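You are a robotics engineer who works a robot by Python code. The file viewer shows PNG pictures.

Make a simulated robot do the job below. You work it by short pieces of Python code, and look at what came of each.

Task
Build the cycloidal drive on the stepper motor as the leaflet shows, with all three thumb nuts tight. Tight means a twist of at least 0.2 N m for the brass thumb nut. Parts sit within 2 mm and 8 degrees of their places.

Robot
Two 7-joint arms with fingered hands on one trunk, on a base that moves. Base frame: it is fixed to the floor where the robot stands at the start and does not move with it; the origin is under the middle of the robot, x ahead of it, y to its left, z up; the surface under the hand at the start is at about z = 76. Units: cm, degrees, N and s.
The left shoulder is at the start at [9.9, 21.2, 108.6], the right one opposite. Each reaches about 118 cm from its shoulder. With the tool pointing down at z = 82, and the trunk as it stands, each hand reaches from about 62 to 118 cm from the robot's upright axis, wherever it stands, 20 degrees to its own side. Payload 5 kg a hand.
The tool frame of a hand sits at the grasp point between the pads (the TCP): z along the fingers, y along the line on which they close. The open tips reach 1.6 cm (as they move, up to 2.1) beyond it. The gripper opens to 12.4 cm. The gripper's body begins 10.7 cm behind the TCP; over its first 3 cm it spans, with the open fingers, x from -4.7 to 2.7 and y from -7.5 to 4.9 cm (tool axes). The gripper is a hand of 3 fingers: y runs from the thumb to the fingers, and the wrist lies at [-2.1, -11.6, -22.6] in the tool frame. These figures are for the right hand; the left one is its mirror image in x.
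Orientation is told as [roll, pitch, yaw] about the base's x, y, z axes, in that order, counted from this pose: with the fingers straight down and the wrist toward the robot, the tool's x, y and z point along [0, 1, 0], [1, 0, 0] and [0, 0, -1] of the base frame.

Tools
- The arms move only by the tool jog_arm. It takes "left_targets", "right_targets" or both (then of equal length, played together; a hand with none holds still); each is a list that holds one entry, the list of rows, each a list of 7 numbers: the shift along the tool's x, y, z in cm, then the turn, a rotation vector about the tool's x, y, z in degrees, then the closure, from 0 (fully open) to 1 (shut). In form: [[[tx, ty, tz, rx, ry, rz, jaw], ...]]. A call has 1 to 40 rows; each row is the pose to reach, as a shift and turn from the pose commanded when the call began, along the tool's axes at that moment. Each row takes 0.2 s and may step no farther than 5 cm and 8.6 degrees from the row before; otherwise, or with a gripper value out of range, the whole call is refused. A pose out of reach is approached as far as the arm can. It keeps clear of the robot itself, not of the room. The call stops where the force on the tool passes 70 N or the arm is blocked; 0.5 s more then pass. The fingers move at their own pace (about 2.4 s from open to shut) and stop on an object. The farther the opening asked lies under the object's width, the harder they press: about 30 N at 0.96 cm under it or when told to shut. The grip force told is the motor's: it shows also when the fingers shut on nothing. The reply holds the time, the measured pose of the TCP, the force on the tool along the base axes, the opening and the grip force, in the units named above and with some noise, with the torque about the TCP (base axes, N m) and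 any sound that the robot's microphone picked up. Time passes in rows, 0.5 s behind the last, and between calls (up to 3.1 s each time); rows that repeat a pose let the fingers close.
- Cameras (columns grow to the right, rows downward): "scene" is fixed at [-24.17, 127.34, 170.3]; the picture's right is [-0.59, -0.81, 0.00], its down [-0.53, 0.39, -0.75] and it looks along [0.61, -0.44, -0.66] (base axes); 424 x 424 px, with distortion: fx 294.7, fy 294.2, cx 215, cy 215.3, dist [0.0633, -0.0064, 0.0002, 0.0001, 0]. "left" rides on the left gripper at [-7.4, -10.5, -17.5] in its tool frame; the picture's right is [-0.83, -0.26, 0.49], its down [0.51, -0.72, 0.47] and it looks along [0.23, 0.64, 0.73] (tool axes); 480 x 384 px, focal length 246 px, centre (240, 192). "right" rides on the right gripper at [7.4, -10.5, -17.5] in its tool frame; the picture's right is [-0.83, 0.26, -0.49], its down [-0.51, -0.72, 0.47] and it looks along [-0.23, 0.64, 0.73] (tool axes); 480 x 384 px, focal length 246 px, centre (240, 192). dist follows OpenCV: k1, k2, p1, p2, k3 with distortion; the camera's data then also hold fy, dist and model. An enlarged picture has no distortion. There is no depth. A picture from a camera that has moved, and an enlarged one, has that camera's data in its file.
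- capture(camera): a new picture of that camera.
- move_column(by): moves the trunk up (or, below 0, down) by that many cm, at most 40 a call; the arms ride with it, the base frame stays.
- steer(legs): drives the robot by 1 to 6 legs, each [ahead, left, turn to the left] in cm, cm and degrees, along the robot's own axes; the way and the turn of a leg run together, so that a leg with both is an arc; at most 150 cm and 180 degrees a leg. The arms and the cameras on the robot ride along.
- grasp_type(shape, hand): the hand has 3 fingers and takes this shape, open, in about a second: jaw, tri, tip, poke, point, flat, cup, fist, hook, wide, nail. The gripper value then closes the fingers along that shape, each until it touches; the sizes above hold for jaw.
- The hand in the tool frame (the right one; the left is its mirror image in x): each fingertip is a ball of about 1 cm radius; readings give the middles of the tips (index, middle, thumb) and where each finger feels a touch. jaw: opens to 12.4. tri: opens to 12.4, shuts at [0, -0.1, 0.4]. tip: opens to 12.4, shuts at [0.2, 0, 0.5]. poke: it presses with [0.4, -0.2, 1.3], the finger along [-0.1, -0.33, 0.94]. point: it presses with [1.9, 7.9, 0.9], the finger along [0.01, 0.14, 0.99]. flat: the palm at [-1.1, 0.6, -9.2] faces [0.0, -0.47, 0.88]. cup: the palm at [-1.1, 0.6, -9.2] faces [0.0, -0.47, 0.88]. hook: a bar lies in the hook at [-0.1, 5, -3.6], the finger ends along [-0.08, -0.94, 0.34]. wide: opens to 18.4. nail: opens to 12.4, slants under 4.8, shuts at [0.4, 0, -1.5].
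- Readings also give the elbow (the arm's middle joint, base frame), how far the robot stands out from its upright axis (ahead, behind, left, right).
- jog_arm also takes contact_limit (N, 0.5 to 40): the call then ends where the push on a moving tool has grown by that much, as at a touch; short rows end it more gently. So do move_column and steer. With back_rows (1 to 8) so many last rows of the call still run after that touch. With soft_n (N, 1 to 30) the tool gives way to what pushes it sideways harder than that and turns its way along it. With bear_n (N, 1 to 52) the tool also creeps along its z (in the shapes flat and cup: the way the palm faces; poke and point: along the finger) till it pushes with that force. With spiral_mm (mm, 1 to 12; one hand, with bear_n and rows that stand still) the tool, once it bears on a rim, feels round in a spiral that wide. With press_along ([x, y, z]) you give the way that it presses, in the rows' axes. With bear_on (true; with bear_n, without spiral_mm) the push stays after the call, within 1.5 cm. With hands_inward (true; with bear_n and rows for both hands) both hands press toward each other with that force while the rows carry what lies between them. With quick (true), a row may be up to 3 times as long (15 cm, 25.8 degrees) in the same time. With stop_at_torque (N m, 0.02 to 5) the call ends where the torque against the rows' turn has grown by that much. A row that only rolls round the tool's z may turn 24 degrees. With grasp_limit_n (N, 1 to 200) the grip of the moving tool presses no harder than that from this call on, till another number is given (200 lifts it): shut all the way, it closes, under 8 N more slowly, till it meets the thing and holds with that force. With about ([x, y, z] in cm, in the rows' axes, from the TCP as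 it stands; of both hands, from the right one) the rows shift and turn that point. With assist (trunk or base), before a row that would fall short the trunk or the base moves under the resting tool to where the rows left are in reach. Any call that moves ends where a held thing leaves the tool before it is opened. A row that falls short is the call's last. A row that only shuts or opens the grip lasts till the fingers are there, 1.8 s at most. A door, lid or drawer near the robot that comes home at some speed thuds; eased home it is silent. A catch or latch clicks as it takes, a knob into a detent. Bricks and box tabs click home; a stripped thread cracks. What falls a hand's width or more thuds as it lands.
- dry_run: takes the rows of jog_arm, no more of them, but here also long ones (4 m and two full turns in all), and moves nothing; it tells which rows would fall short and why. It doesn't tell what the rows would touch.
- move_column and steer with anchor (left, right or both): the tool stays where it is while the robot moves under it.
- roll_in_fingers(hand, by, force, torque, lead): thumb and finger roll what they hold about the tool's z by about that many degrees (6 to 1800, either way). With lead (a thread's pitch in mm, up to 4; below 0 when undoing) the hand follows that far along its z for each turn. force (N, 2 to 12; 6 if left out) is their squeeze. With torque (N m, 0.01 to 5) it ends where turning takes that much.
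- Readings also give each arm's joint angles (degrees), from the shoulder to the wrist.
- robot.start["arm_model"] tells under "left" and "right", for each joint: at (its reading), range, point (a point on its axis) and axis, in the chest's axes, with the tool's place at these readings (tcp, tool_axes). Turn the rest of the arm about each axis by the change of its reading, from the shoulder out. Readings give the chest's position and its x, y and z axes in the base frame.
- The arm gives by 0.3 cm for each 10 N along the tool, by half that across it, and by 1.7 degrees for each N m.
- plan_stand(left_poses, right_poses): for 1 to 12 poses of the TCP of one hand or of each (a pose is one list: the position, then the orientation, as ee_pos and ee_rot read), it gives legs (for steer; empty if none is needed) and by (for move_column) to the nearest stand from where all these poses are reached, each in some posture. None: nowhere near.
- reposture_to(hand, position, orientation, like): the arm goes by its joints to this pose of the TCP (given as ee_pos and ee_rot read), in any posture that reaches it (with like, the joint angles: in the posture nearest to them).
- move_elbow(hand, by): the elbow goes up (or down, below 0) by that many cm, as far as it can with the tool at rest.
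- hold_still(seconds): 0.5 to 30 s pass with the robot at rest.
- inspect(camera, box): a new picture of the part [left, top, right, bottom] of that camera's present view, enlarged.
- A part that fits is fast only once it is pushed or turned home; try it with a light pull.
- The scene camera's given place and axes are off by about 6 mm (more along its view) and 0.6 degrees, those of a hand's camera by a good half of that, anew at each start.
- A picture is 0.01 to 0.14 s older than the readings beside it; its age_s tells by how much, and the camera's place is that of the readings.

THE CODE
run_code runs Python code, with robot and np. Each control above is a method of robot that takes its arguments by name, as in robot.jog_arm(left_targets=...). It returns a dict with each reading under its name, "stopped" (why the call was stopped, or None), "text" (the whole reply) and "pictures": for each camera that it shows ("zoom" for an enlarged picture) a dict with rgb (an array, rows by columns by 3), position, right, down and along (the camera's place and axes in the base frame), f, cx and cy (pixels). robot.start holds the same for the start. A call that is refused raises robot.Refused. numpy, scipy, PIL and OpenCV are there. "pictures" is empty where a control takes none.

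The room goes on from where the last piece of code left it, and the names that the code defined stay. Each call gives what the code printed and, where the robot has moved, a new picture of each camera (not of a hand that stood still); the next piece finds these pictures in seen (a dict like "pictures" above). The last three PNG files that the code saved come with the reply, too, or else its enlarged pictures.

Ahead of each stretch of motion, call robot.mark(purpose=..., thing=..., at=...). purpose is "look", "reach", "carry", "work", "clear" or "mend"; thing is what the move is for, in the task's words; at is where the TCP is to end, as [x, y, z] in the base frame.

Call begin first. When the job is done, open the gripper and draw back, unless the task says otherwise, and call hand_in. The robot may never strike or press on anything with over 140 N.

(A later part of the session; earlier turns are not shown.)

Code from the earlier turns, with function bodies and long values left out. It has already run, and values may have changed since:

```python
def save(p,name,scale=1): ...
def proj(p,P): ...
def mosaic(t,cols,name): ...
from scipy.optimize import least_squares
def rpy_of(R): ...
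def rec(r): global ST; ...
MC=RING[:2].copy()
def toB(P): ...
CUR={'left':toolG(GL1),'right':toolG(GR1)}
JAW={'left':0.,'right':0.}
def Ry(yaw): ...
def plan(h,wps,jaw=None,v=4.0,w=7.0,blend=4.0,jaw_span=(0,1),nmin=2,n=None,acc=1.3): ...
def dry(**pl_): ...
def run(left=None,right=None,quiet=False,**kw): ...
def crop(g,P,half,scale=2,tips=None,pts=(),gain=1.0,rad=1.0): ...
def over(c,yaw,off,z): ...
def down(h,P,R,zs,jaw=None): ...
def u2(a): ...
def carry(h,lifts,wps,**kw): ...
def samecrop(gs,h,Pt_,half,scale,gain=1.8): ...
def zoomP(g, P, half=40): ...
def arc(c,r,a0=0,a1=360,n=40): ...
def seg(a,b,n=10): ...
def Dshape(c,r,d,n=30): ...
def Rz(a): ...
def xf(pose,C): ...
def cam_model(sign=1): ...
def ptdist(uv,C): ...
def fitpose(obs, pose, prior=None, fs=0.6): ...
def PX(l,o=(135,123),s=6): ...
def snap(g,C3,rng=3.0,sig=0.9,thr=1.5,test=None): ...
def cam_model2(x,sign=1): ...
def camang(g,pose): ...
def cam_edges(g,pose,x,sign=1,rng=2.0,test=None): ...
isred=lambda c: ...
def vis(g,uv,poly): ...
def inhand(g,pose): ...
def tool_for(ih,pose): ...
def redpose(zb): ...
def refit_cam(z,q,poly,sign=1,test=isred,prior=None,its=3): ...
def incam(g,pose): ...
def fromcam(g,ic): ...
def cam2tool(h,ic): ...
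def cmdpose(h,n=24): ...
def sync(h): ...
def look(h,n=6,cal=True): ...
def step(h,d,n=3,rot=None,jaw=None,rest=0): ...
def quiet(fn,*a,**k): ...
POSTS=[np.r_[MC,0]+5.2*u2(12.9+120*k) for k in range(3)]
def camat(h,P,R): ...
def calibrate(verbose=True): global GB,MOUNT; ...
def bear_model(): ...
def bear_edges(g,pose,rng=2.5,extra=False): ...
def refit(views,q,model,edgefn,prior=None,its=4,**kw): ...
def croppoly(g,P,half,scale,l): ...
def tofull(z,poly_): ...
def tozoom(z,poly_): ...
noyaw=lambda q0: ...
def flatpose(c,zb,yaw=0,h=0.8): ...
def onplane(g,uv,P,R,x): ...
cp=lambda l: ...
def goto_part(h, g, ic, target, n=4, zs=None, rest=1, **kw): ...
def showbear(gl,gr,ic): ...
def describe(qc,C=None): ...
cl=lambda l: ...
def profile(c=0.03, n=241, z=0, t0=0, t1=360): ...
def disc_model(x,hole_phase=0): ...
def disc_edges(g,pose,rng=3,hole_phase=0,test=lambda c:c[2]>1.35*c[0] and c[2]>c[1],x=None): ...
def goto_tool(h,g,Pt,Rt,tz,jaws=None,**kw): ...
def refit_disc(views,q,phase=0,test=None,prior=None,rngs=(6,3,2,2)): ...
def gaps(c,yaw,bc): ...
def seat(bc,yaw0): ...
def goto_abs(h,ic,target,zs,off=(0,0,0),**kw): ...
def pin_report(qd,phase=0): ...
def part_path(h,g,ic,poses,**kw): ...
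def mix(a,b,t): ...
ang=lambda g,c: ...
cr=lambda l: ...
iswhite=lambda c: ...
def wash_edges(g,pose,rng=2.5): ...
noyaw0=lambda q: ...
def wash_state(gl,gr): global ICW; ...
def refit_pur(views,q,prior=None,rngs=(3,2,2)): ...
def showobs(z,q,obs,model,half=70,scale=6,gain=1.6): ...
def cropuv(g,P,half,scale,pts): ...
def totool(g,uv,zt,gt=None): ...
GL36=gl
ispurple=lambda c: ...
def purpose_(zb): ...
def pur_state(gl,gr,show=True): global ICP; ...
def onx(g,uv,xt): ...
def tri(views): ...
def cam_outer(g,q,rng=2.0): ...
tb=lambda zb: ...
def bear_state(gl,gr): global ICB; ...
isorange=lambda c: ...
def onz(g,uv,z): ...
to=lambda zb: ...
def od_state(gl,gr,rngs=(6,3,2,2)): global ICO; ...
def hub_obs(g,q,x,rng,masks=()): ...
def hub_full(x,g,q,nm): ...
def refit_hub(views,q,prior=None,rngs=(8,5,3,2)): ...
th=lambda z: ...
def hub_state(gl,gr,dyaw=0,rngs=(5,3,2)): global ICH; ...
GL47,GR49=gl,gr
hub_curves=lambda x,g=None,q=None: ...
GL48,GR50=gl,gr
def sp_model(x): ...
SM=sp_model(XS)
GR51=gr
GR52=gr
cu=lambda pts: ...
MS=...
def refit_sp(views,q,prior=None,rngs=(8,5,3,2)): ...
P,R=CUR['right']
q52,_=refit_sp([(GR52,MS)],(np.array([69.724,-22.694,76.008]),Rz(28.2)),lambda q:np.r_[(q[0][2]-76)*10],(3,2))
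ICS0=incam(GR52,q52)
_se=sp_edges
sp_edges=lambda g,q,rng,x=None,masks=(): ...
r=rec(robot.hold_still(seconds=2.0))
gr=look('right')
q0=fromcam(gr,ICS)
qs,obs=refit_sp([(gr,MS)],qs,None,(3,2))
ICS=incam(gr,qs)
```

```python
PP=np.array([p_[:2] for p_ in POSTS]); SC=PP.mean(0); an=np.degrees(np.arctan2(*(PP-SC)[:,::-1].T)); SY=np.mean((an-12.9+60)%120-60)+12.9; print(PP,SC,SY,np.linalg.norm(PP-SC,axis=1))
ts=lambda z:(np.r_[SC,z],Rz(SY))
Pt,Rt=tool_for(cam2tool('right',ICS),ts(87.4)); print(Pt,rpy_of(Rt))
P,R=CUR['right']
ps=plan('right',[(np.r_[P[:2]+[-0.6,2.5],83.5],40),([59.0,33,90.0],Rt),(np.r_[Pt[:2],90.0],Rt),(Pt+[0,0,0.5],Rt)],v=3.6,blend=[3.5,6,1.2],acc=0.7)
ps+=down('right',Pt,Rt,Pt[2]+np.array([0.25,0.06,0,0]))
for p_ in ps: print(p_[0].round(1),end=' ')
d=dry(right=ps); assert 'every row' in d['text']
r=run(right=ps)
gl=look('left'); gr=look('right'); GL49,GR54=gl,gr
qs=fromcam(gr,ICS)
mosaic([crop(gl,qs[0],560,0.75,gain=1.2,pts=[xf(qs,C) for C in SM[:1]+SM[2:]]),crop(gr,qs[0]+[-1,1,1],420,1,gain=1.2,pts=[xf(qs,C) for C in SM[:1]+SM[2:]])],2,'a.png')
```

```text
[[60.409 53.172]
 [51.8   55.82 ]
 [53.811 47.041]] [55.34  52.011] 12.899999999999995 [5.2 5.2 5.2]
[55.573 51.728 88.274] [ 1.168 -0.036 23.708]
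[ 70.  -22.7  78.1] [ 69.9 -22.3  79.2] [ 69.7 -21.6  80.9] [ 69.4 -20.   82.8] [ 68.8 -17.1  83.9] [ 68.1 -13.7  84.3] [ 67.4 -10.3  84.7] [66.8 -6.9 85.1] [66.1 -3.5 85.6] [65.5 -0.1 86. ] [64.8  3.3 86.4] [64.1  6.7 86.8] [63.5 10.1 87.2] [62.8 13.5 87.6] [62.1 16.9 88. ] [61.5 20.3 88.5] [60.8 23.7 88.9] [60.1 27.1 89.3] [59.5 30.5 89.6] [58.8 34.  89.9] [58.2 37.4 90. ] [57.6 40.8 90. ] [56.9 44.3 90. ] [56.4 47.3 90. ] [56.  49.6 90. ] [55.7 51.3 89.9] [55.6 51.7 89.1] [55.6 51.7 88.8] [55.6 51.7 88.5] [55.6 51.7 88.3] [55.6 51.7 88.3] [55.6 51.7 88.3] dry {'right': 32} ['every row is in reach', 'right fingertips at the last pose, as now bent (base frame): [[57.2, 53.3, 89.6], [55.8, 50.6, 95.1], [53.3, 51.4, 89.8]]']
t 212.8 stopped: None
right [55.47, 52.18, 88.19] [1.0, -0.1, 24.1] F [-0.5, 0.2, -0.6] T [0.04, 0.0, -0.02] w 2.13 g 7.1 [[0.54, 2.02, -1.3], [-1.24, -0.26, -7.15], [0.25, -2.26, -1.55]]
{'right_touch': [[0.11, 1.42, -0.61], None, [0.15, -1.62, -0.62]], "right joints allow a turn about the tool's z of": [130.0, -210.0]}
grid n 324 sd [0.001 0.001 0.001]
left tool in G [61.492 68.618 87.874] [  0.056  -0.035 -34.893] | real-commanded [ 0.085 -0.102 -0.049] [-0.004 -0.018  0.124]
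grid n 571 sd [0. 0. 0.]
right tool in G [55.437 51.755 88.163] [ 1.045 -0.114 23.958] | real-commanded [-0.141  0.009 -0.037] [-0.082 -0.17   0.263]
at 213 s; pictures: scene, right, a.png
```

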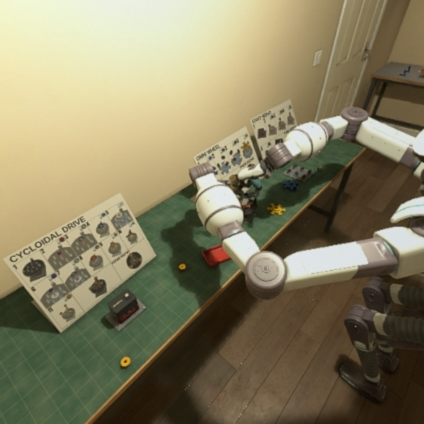

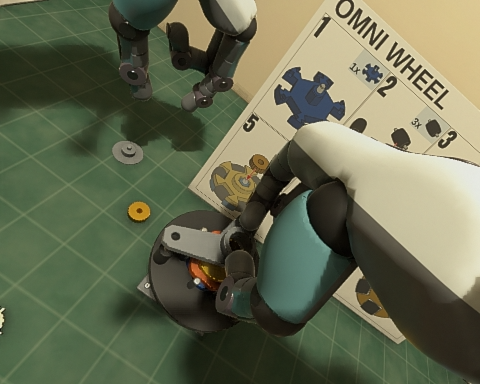

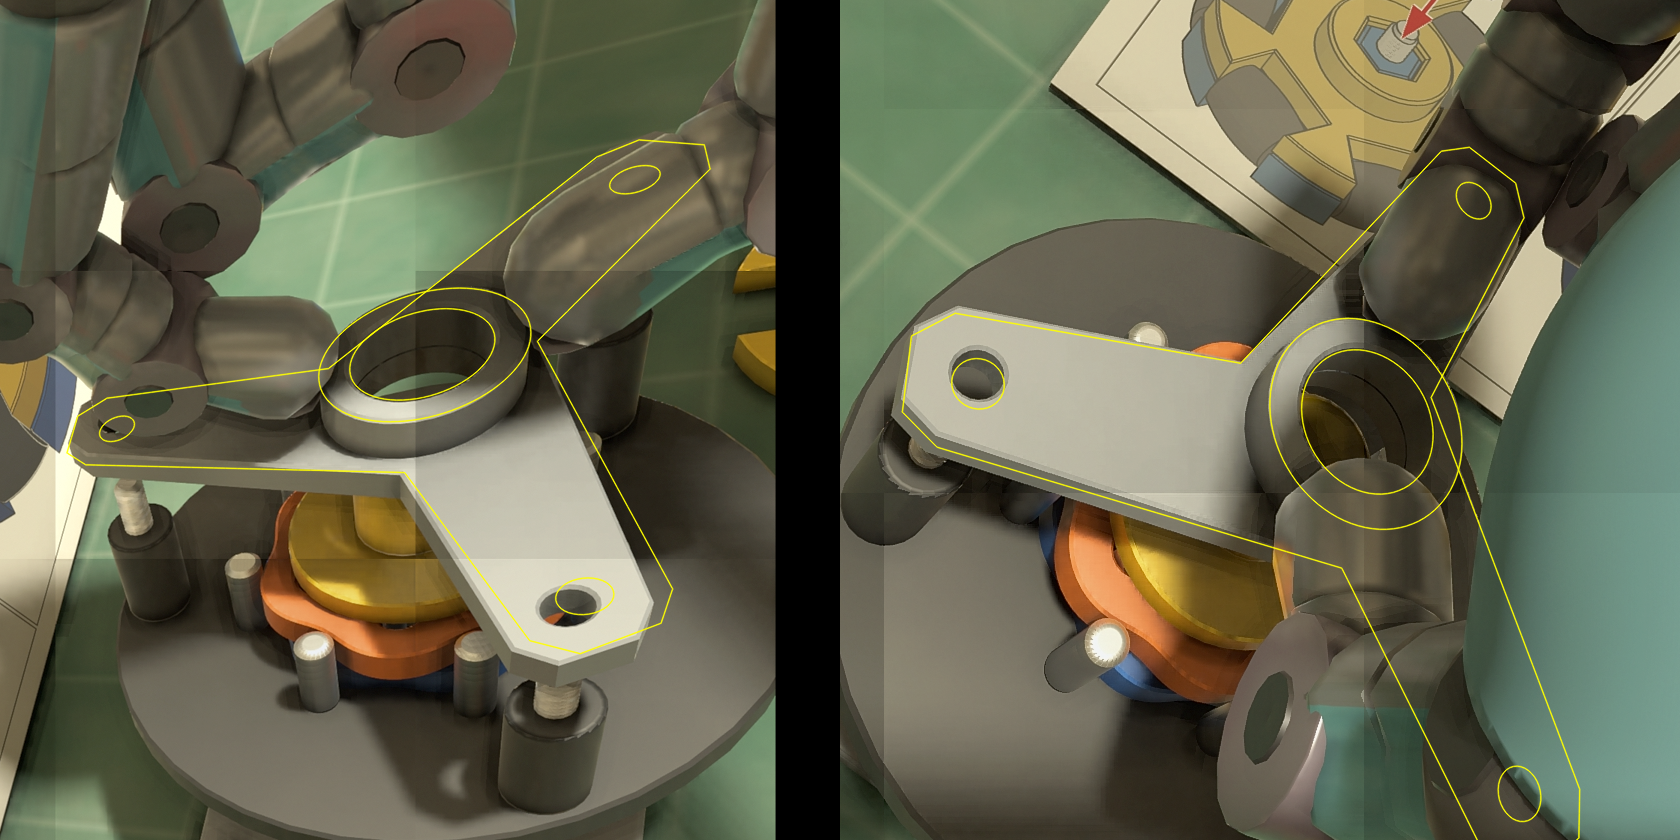

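```python
ML0=[cropuv(gl,qs[0],560,0.75,[(0,0),(0,420),(100,445),(200,445),(320,425),(345,340),(330,290),(200,200)]),cropuv(gl,qs[0],560,0.75,[(495,270),(510,320),(545,355),(640,345),(775,260),(775,0),(560,100)])]; REFS=proj(gl,qs[0])[0]
def sp_state(gl,gr,dyaw=0,rngs=(6,4,3,2)):
    global ICS
    q=fromcam(gr,ICS); q=(q[0],q[1]@Rz(dyaw)); o=proj(gl,q[0])[0]-REFS
    q,obs=refit_sp([(gl,[m+o for m in ML0]),(gr,MS)],q,None,rngs); ICS=incam(gr,q)
    Hh=xf(q,np.array([5.2*u2(120*k) for k in range(3)])); print('centre err',q[0][:2]-SC,'z',q[0][2]); print('hole errs',(Hh[:,:2]-PP).round(2).tolist(),'z',Hh[:,2].round(2),'in tool',cam2tool('right',ICS)[0])
    mosaic([crop(gl,q[0],560,0.75,gain=1.2,pts=[xf(q,C) for C in SM[:1]+SM[2:]]),crop(gr,q[0]+[-1,1,1],420,1,gain=1.2,pts=[xf(q,C) for C in SM[:1]+SM[2:]])],2,'a.png'); return q
qs=sp_state(gl,gr,-1.8,(8,6,4,3,2))
```

```text
185 pose [55.223 51.997 87.293] rpy [-2.1 -0.6 11.1] axis [-0.017  0.035  0.999] sd px 0.29 +- [0.001 0.001 0.001] [0. 0. 0.]
centre err [-0.117 -0.013] z 87.29287193394084
hole errs [[-0.08, -0.18], [0.01, 0.1], [-0.28, 0.04]] z [87.34 87.1  87.43] in tool [ 0.292 -0.099  0.875]
at 213 s; pictures: a.png
```

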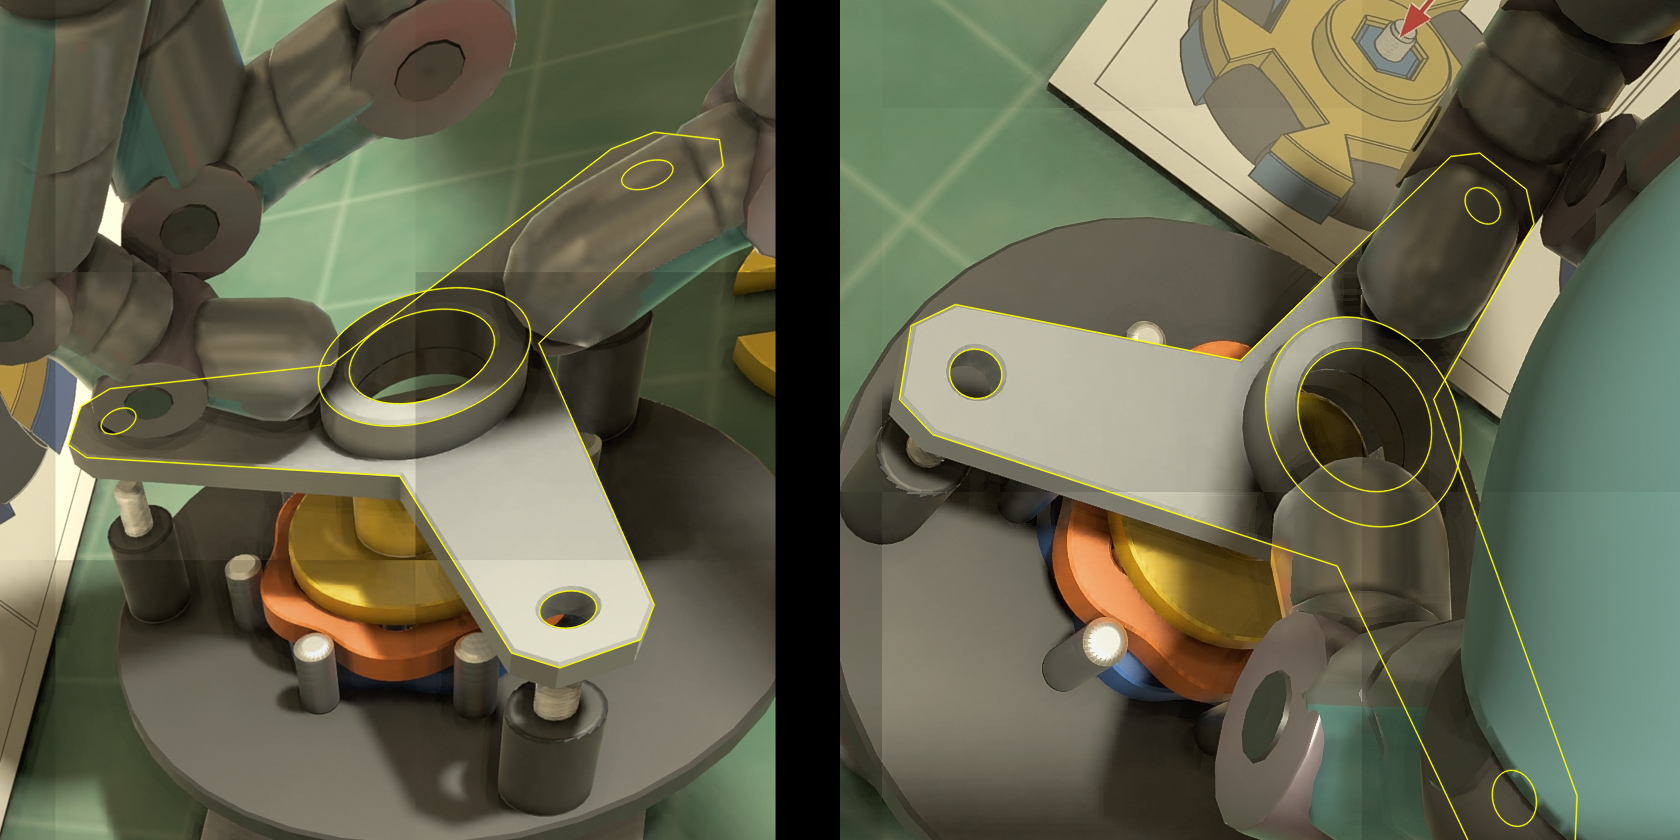

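```python
t1=ts(87.25); t1=(t1[0]+[-0.035,0.01,0],t1[1])
poses=[mix(qs,t1,0.55),t1]+[(t1[0]+[0,0,dz],t1[1]) for dz in (-0.1,-0.25,-0.42,-0.58,-0.68,-0.68)]
r=part_path('right',gr,ICS,poses,contact_limit=2.5)
gl=look('left'); gr=look('right'); qs=sp_state(gl,gr,0,(8,6,4,3,2))
```

```text
t 214.6 stopped: None
right [55.68, 51.98, 87.32] [3.3, 0.1, 25.4] F [-0.3, 0.1, 0.0] T [-0.01, 0.01, -0.01] w 2.07 g 7.2 [[0.54, 2.02, -1.3], [-1.24, -0.26, -7.15], [0.25, -2.26, -1.55]]
{'right_touch': [[0.11, 1.4, -0.6], None, [0.19, -1.62, -0.65]], "right joints allow a turn about the tool's z of": [130.0, -210.0]}
grid n 333 sd [0.001 0.001 0.001]
left tool in G [61.506 68.618 87.863] [  0.055  -0.035 -34.894] | real-commanded [ 0.102 -0.109 -0.058] [-0.022 -0.058  0.127]
grid n 571 sd [0. 0. 0.]
right tool in G [55.682 51.728 87.343] [ 3.314  0.097 25.332] | real-commanded [-0.014 -0.021 -0.12 ] [-0.039  0.036 -0.226]
187 pose [55.44  52.025 86.473] rpy [ 0.4  0.3 13. ] axis [ 0.007 -0.005  1.   ] sd px 0.33 +- [0.001 0.001 0.001] [0. 0. 0.]
centre err [0.1   0.015] z 86.47296033099626
hole errs [[0.1, 0.02], [0.1, 0.01], [0.11, 0.01]] z [86.44 86.52 86.46] in tool [ 0.321 -0.091  0.891]
at 215 s; pictures: scene, right, a.png
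```

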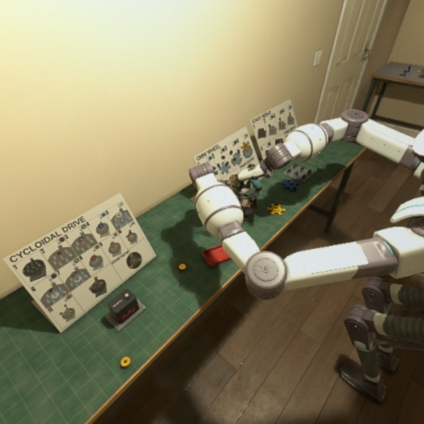

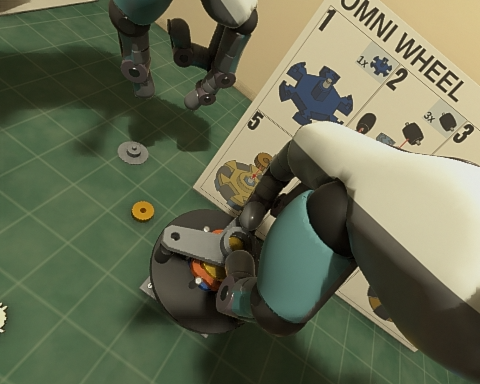

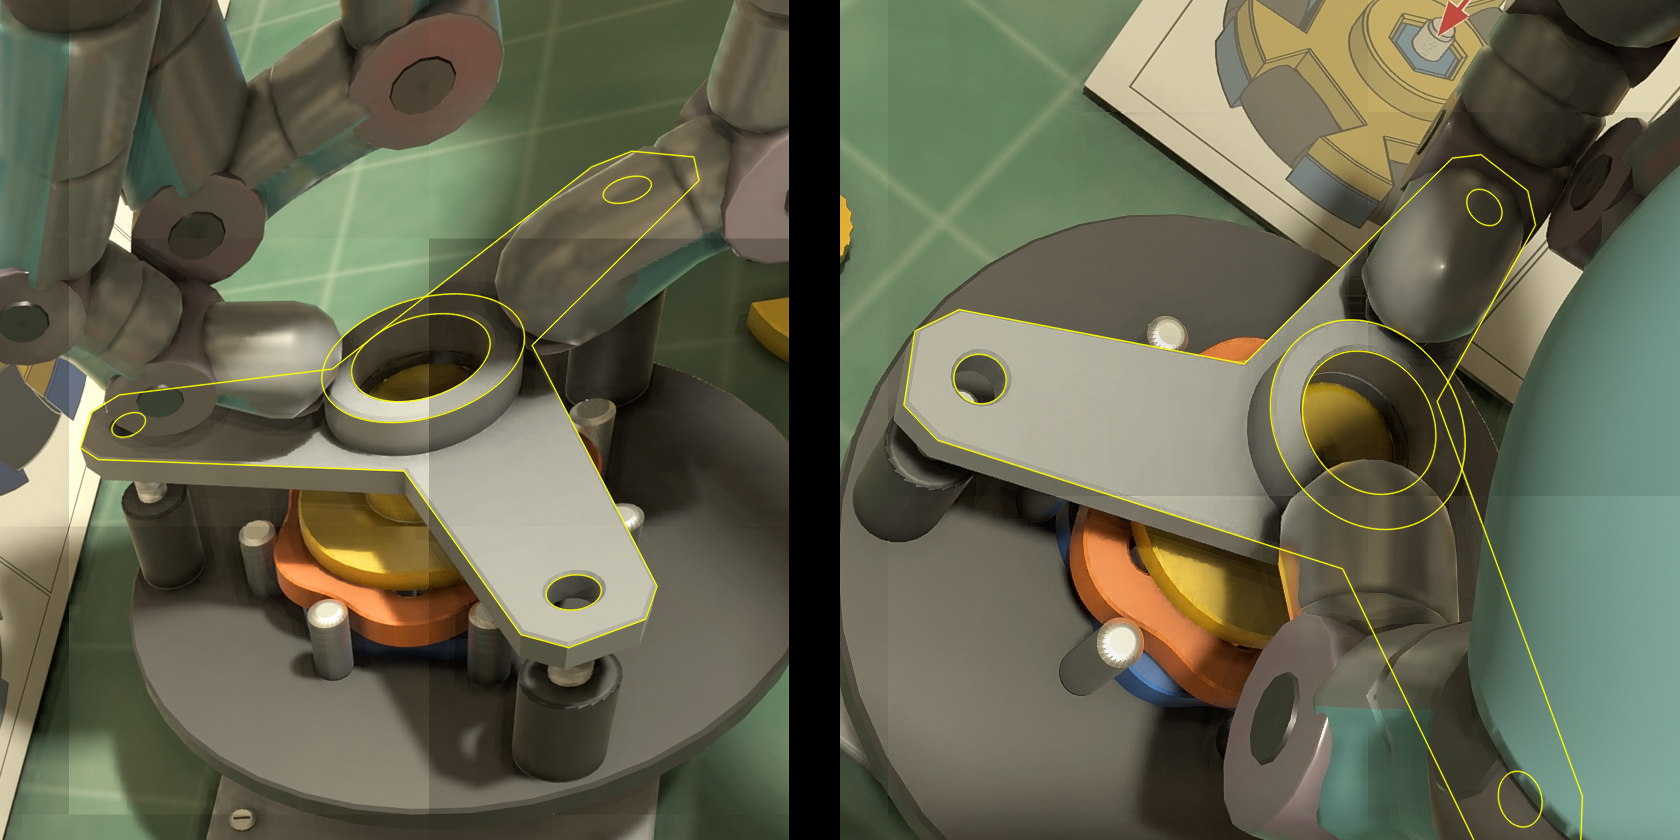

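```python
P,R=CUR['right']; sh=np.array([-0.065,-0.01,0])
ps=[(P+sh+[0,0,dz],R,JAW['right']) for dz in (0.0,-0.05,-0.15,-0.3,-0.5,-0.75,-1.0,-1.2,-1.35,-1.45,-1.5,-1.5)]
r=run(right=ps,contact_limit=3)
gl=look('left'); gr=look('right'); qs=sp_state(gl,gr,0,(8,6,4,3,2))
```

```text
t 216.2 stopped: stopped in row 5 (right hand): the force on the tool changed by as much as was asked; the commanded pose now lies on the row's line, as far along as the tool got
right [55.63, 52.03, 87.05] [3.3, 0.1, 25.4] F [-1.5, 0.2, 0.0] T [0.0, 0.01, 0.02] w 2.07 g 7.2 [[0.54, 2.02, -1.3], [-1.24, -0.26, -7.15], [0.25, -2.26, -1.55]]
{'right_touch': [[-0.04, 1.4, -0.61], None, [0.18, -1.67, -0.55]], "right joints allow a turn about the tool's z of": [130.0, -210.0], 'stopped in row 5 (right hand)': "the force on the tool changed by as much as was asked; the commanded pose now lies on the row's line, as far along as the tool got"}
grid n 327 sd [0.001 0.001 0.001]
left tool in G [61.5   68.621 87.864] [  0.053  -0.033 -34.894] | real-commanded [ 0.019 -0.033 -0.044] [-0.007  0.024 -0.027]
grid n 574 sd [0. 0. 0.]
right tool in G [55.652 51.791 87.153] [ 3.314  0.082 25.337] | real-commanded [ 0.017  0.057 -0.092] [-0.002  0.011 -0.226]
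192 pose [55.427 52.042 86.276] rpy [-1.3 -0.1 13.2] axis [-0.007  0.021  1.   ] sd px 0.37 +- [0.001 0.001 0.002] [0.  0.1 0. ]
centre err [0.087 0.031] z 86.27624309361558
hole errs [[0.08, 0.06], [0.07, 0.01], [0.11, 0.02]] z [86.29 86.17 86.37] in tool [ 0.272 -0.095  0.894]
at 216 s; pictures: scene, a.png
```

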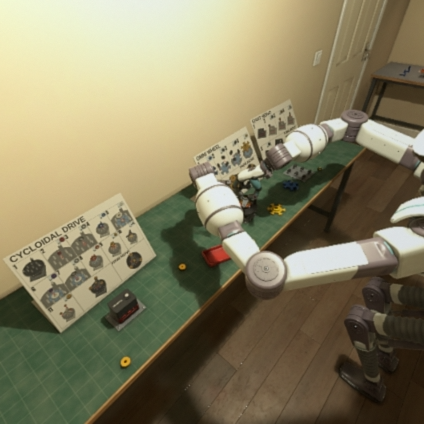

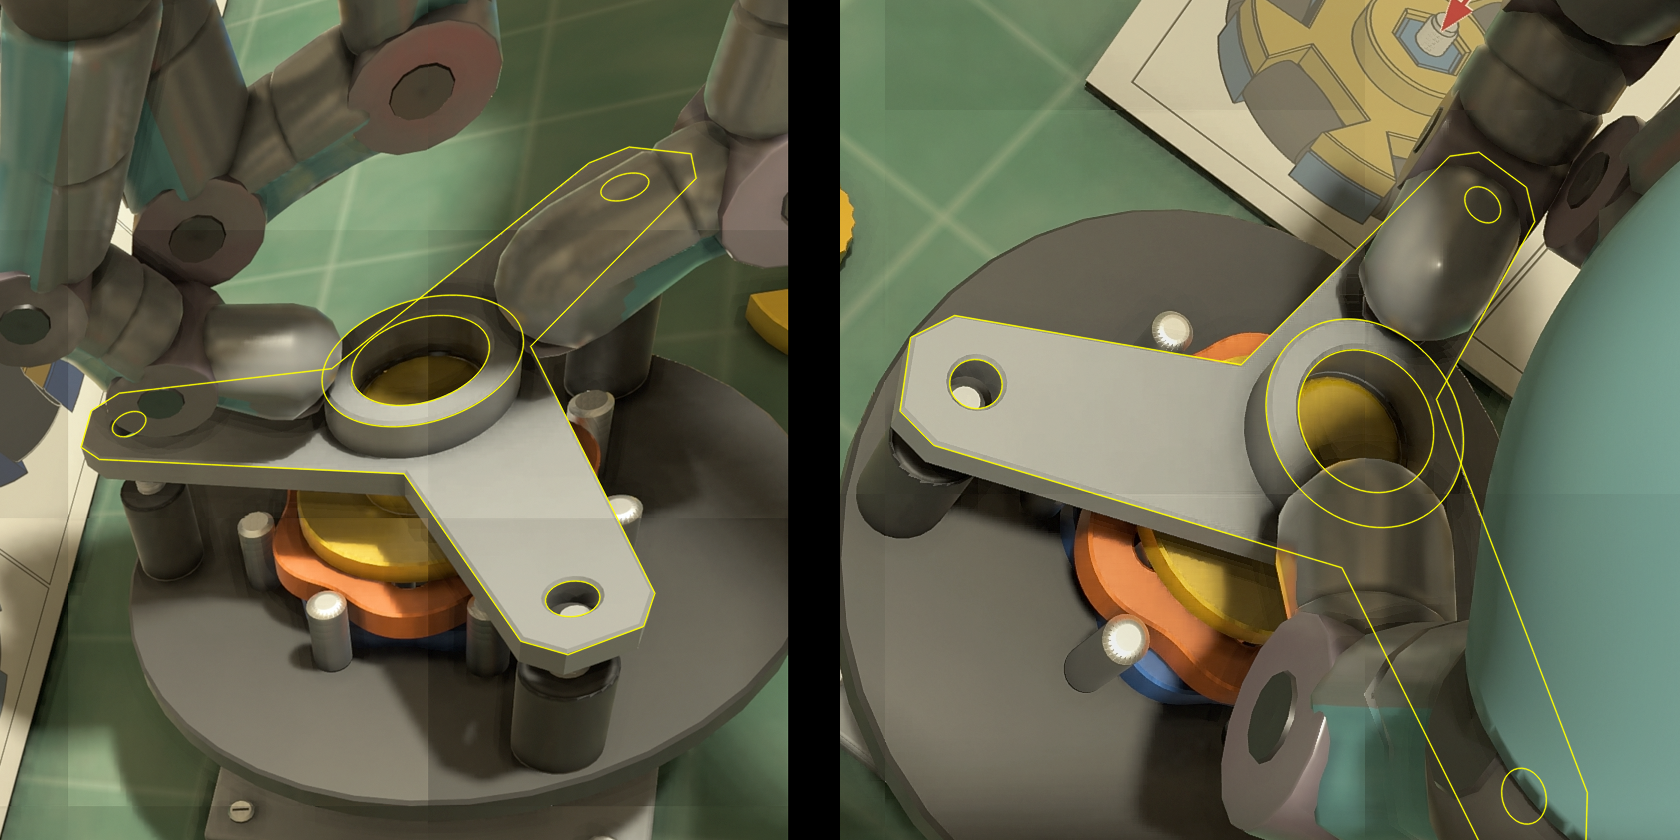

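```python
P,R=CUR['right']; sh=np.array([-0.085,-0.05,0])
ps=[(P+sh+[0,0,dz],R,JAW['right']) for dz in (0.0,-0.02,-0.1,-0.22,-0.4,-0.62,-0.85,-1.05,-1.2,-1.3,-1.33,-1.33)]
r=run(right=ps,contact_limit=4)
gl=look('left'); gr=look('right'); qs=sp_state(gl,gr,0,(8,6,4,3,2))
```

```text
t 218.8 stopped: None
right [55.51, 51.9, 85.88] [3.3, 0.0, 25.4] F [0.9, 0.4, 0.0] T [0.01, -0.03, 0.03] w 2.13 g 7.5 [[0.54, 2.02, -1.3], [-1.24, -0.26, -7.15], [0.3, -2.19, -1.63]]
{'right_touch': [[0.08, 1.45, -0.6], None, [0.32, -1.49, -0.59]], "right joints allow a turn about the tool's z of": [130.0, -210.0]}
grid n 320 sd [0.001 0.001 0.001]
left tool in G [61.512 68.621 87.858] [  0.049  -0.03  -34.899] | real-commanded [ 0.031 -0.039 -0.059] [ 0.02   0.061 -0.007]
grid n 580 sd [0. 0. 0.]
right tool in G [55.514 51.643 85.871] [ 3.313  0.057 25.34 ] | real-commanded [-0.05  -0.035 -0.018] [-0.01  -0.011 -0.218]
182 pose [55.301 51.964 85.006] rpy [ 0.1 -0.5 12.9] axis [-0.007 -0.004  1.   ] sd px 0.66 +- [0.003 0.003 0.004] [0.1 0.1 0. ]
centre err [-0.038 -0.046] z 85.00567066301286
hole errs [[-0.04, -0.04], [-0.04, -0.05], [-0.04, -0.05]] z [85.05 85.   84.97] in tool [ 0.331 -0.054  0.886]
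at 219 s; pictures: scene, right, a.png
```

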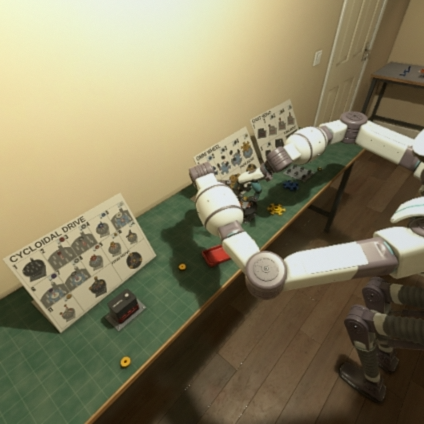

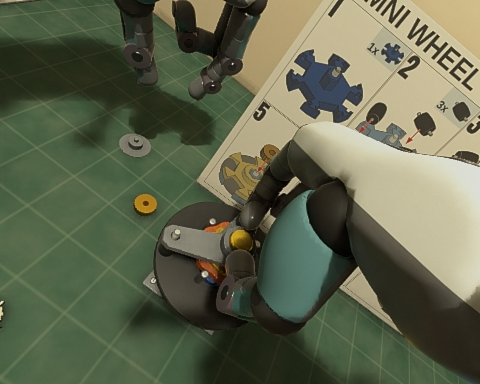

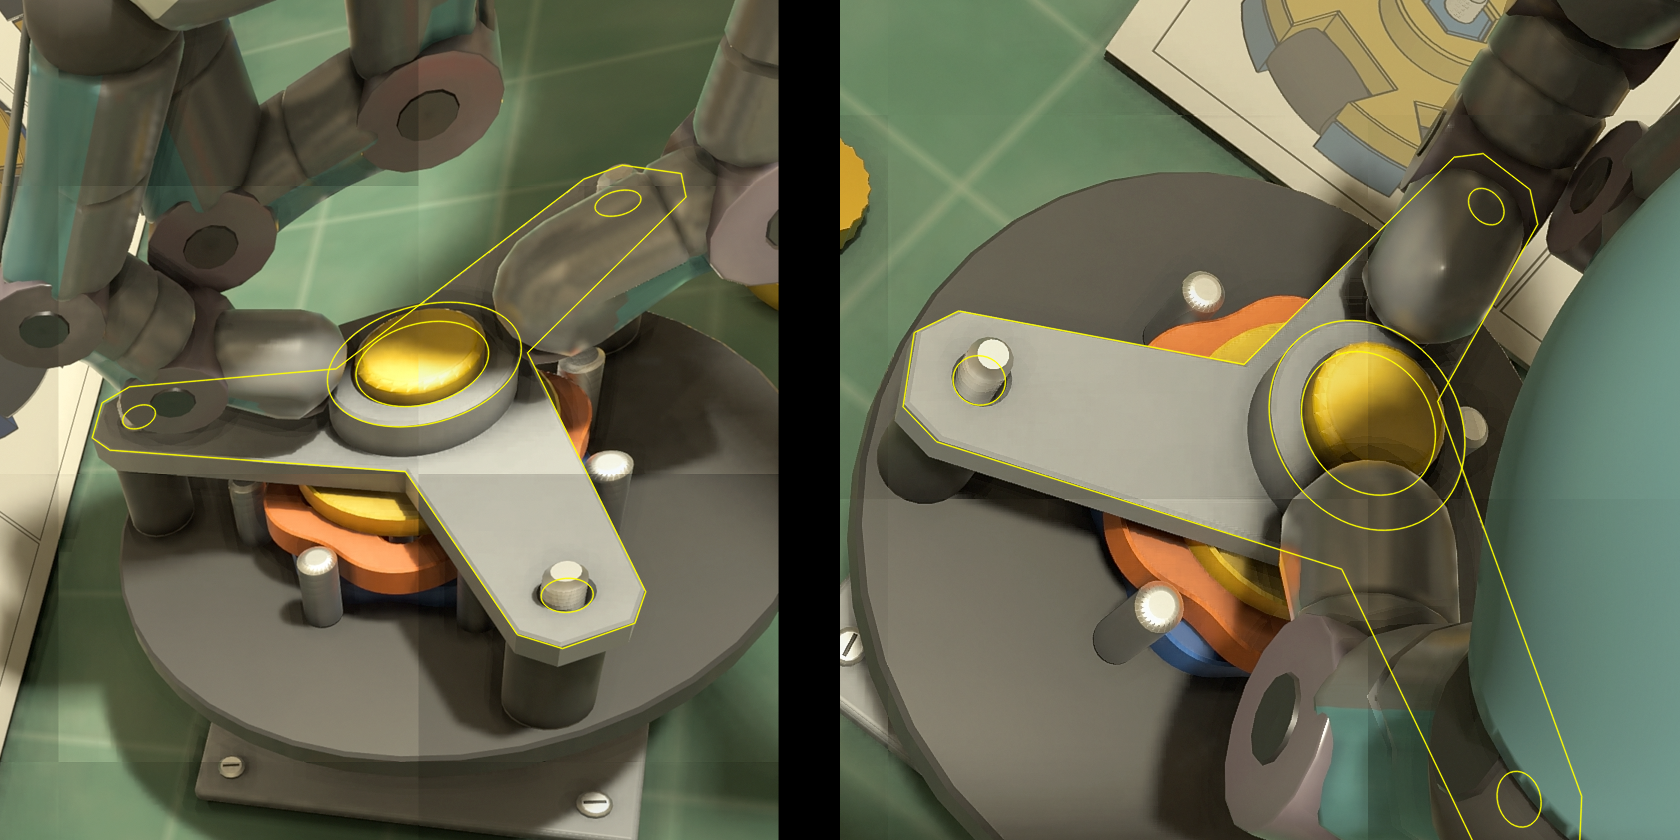

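```python
P,R=CUR['right']
robot.mark(purpose='clear',thing='grey spider',at=list(toB(P+[0,0,4.6])))
r=run(right=[(P,R,0.765)]*2+down('right',P,R,P[2]+np.array([0.4,1.2,2.4,3.7,4.5,4.7]),jaw=0.765))
gl=look('left'); gr=look('right'); GL50,GR55=gl,gr
qs,obs=refit_sp([(gl,[])],ts(85.0),None,(5,3,2)); QSS=qs
save(crop(gl,qs[0],560,1.3,gain=1.1,pts=[xf(qs,C) for C in SM[:1]+SM[2:]]),'a.png')
NB=np.array([55.3,62.15,76.5]); NC=np.array([60.2,-9.8,76.5]); NA=np.array([45.0,93.3,76.5])
mosaic([crop(GR51,NC,190,2,gain=1.1),crop(GL50,NB,127,3,gain=1.1)[:760,:760],crop(GL36,NA,190,2,gain=1.3),crop(GL50,np.r_[PP[1],86],76,5,gain=1.0)],2,'b.png')
```

```text
t 221.4 stopped: None
right [55.33, 51.87, 90.6] [3.3, 0.1, 25.4] F [-0.1, 0.5, 0.3] T [0.01, 0.0, 0.01] w 2.9 g 0.0 [[0.41, 2.52, -1.38], [-1.29, -0.38, -5.72], [0.25, -2.68, -1.63]]
{"right joints allow a turn about the tool's z of": [130.0, -210.0]}
grid n 365 sd [0.001 0.001 0.001]
left tool in G [61.503 68.608 87.869] [  0.052  -0.032 -34.903] | real-commanded [ 0.024 -0.059 -0.037] [ 0.014  0.016 -0.017]
grid n 585 sd [0.001 0.    0.   ]
right tool in G [55.422 51.646 90.666] [ 3.31   0.094 25.316] | real-commanded [-0.122 -0.076  0.096] [ 0.009  0.076 -0.214]
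191 pose [55.294 52.026 85.042] rpy [ 0.1 -0.1 12.9] axis [-0.001 -0.002  1.   ] sd px 0.61 +- [0.004 0.014 0.015] [0.1 0.1 0. ]
at 221 s; pictures: scene, right, a.png, b.png
```

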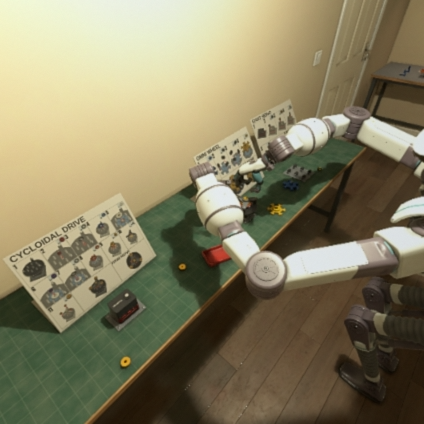

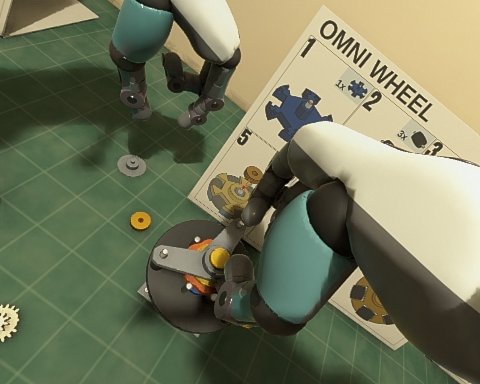

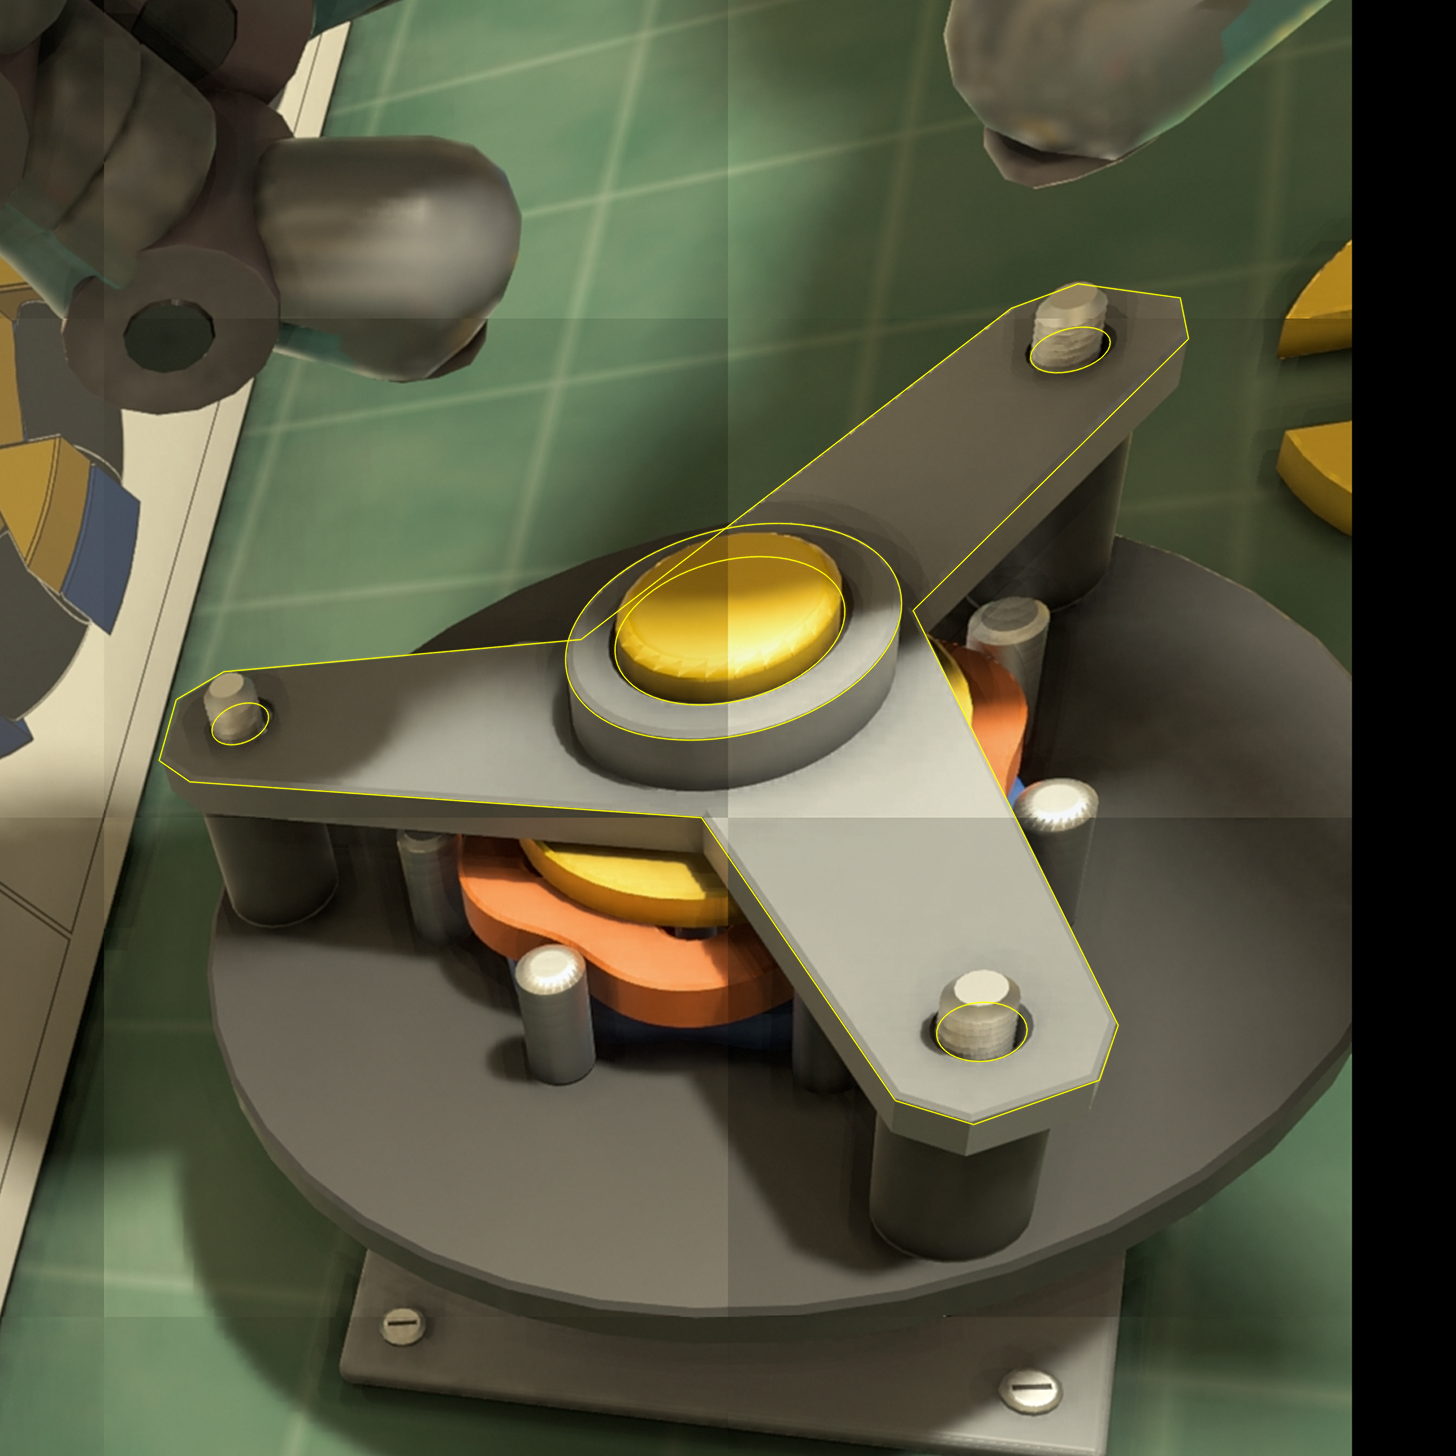

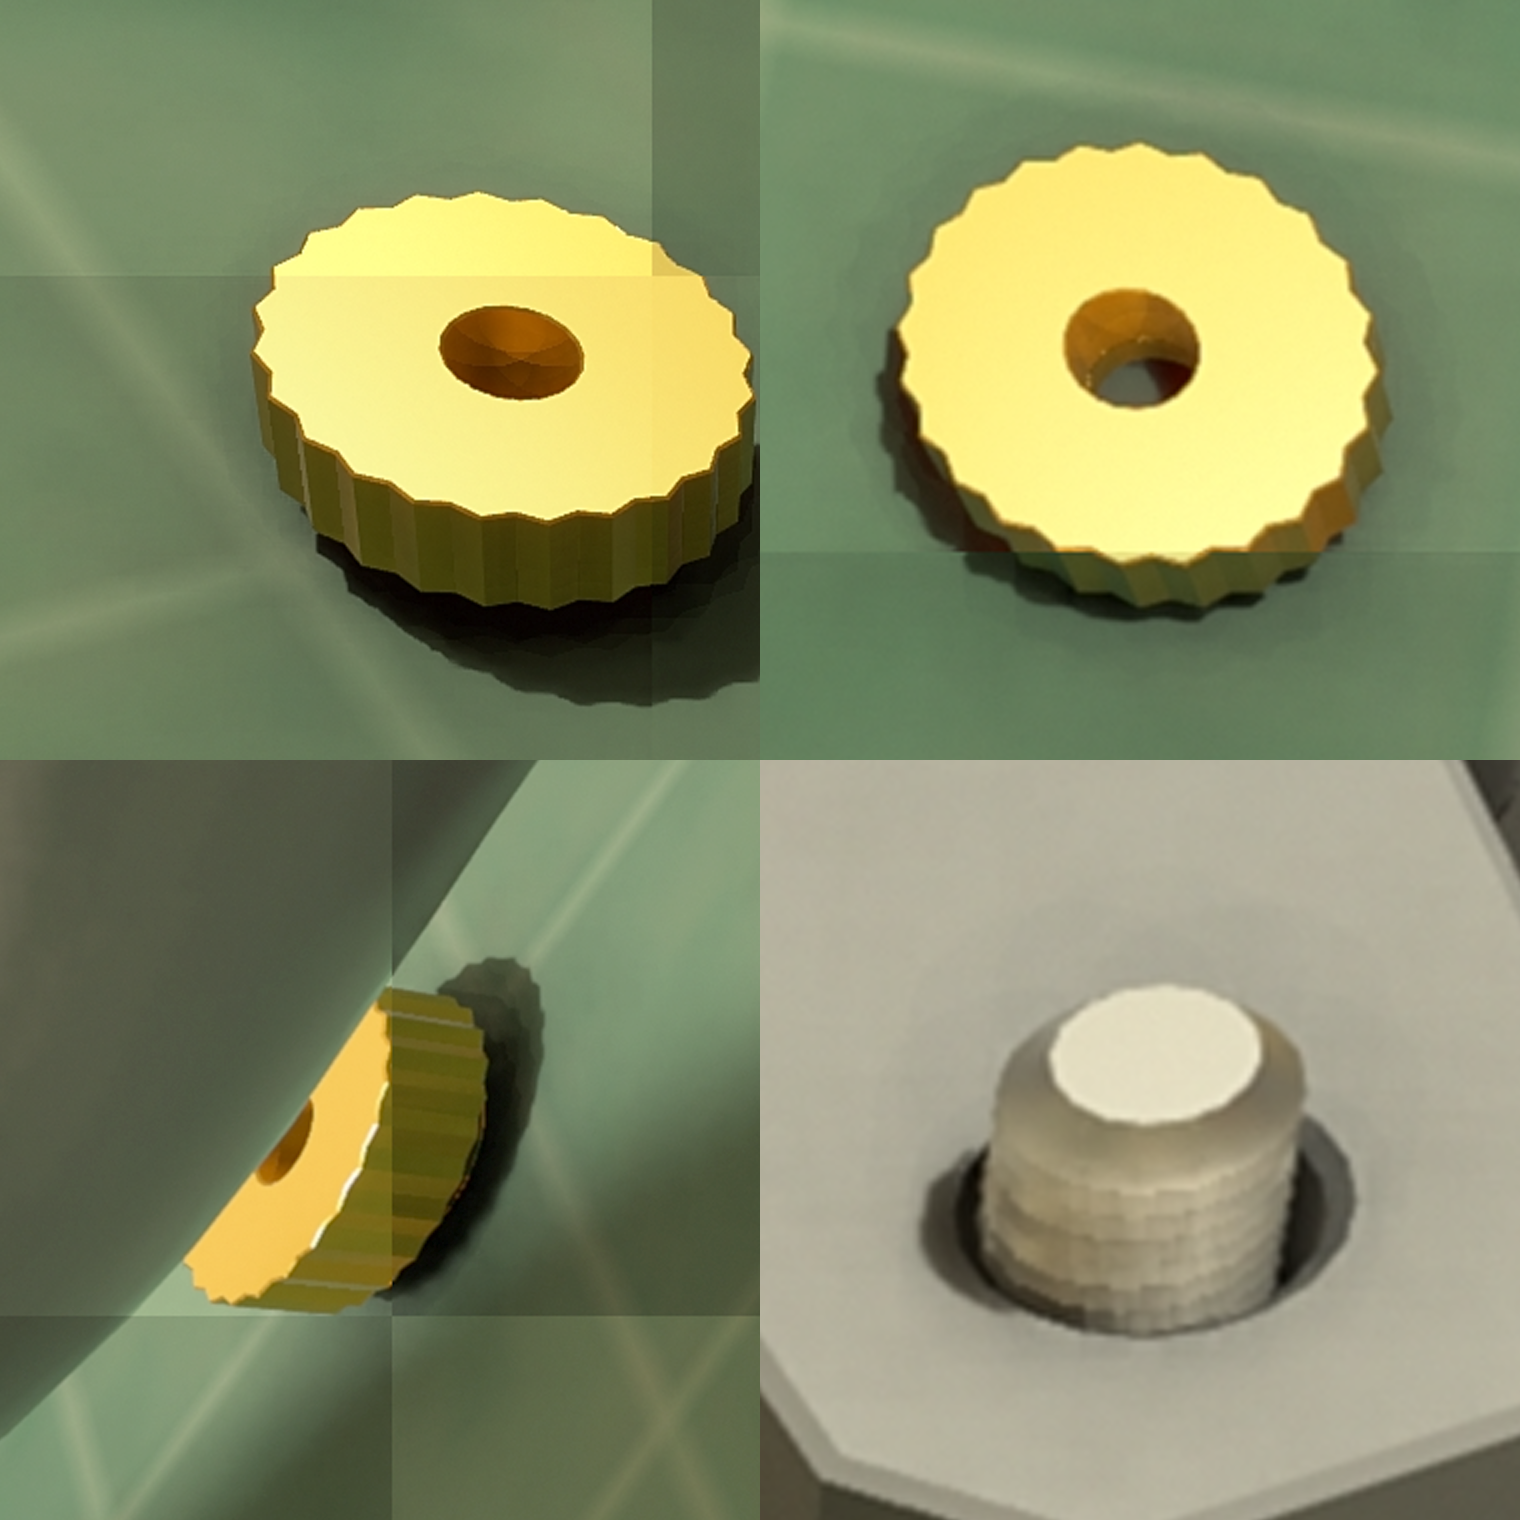

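```python
def nut_model(x):
    R_,rh,hh=x   # origin: centre of the top face
    return [arc([0,0,-0.02],R_,n=97),arc([0,0,0],rh,n=41),arc([0,0,-hh],R_,n=97)]
isbrass=lambda c:c[0]>1.25*c[2] and c[0]>=0.98*c[1]
def nut_edges(g,q,rng,x=None,masks=()):
    NM_=nut_model(XN if x is None else x); a=camang(g,q); out=[]; R_,rh,hh=XN if x is None else x
    for k,C in ((0,NM_[0]),(1,NM_[1]),(2,arc([0,0,-hh],R_,a-65,a+65,36))):
        uv0=proj(g,xf(q,C)); m=np.ones(len(C),bool)
        for e in masks: m&=~vis(g,uv0,np.array(e))
        idx=np.where(m)[0]; pts=[snap(g,xf(q,C[r_]),rng+(2 if k!=1 else 0),thr=2,test=isbrass) for r_ in np.split(idx,np.where(np.diff(idx)>1)[0]+1) if len(r_)>2]
        if pts and sum(map(len,pts)): out.append((k,np.vstack(pts)))
    return out
def fit_nut(views,c,x,free=True):
    p=np.r_[c,x]
    for rng_ in (8,5,3,3):
        obs=[(g,k,uv) for g in views for k,uv in nut_edges(g,(p[:3],np.eye(3)),rng_,p[3:])]; p0=p.copy()
        def f(p): NM_=nut_model(p[3:]); return np.concatenate([ptdist(uv,proj(g,NM_[k]+p[:3]))*(1 if k==1 else 0.4) for g,k,uv in obs]+[(p[2:]-p0[2:])*(0.01 if free else 1000)])
        s=least_squares(f,p,loss='soft_l1',f_scale=1.0,x_scale=0.1); p=s.x
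    print(p.round(3),len(s.fun),np.median(abs(s.fun)).round(2)); return p
X,e=tri([(GL50,cropuv(GL50,NB,127,3,[(1131-760,348)])[0]),(GR55,proj(GR55,np.array([55.3,62.15,77.1]))[0])]); print(X,e)
for zt in (77.0,77.2,77.4): print(zt,onz(GL50,cropuv(GL50,NB,127,3,[(1131-760,348)])[0],zt),onz(GR51,cropuv(GR51,NC,190,2,[(511,352)])[0],zt))
pB=fit_nut([GL50,GR55,GR54,GL47],onz(GL50,cropuv(GL50,NB,127,3,[(1131-760,348)])[0],77.2),[1.2,0.34,0.8])
pC=fit_nut([GR50,GR51],onz(GR51,cropuv(GR51,NC,190,2,[(511,352)])[0],pB[2]),pB[3:])
XN=pB[3:]; NM=nut_model(XN)
mosaic([crop(GR51,pC[:3],190,2,gain=1.1,pts=[C+pC[:3] for C in NM]),crop(GL50,pB[:3],95,4,gain=1.1,pts=[C+pB[:3] for C in NM]),crop(GR55,pB[:3],95,4,gain=1.3,pts=[C+pB[:3] for C in NM]),crop(GL47,pB[:3],95,4,gain=1.3,pts=[C+pB[:3] for C in NM])],2,'b.png')
```

```text
[55.286 62.141 77.131] [np.float64(0.1), np.float64(0.1)]
77.0 [55.314 62.111 77.   ] [ 60.825 -10.036  77.   ]
77.2 [55.269 62.159 77.2  ] [ 60.789 -10.194  77.2  ]
77.4 [55.223 62.207 77.4  ] [ 60.753 -10.353  77.4  ]
[55.244 62.185 77.302  1.214  0.354  0.932] 647 0.26
[ 60.777 -10.283  77.31    1.21    0.358   0.923] 352 0.35
at 221 s; pictures: b.png
```

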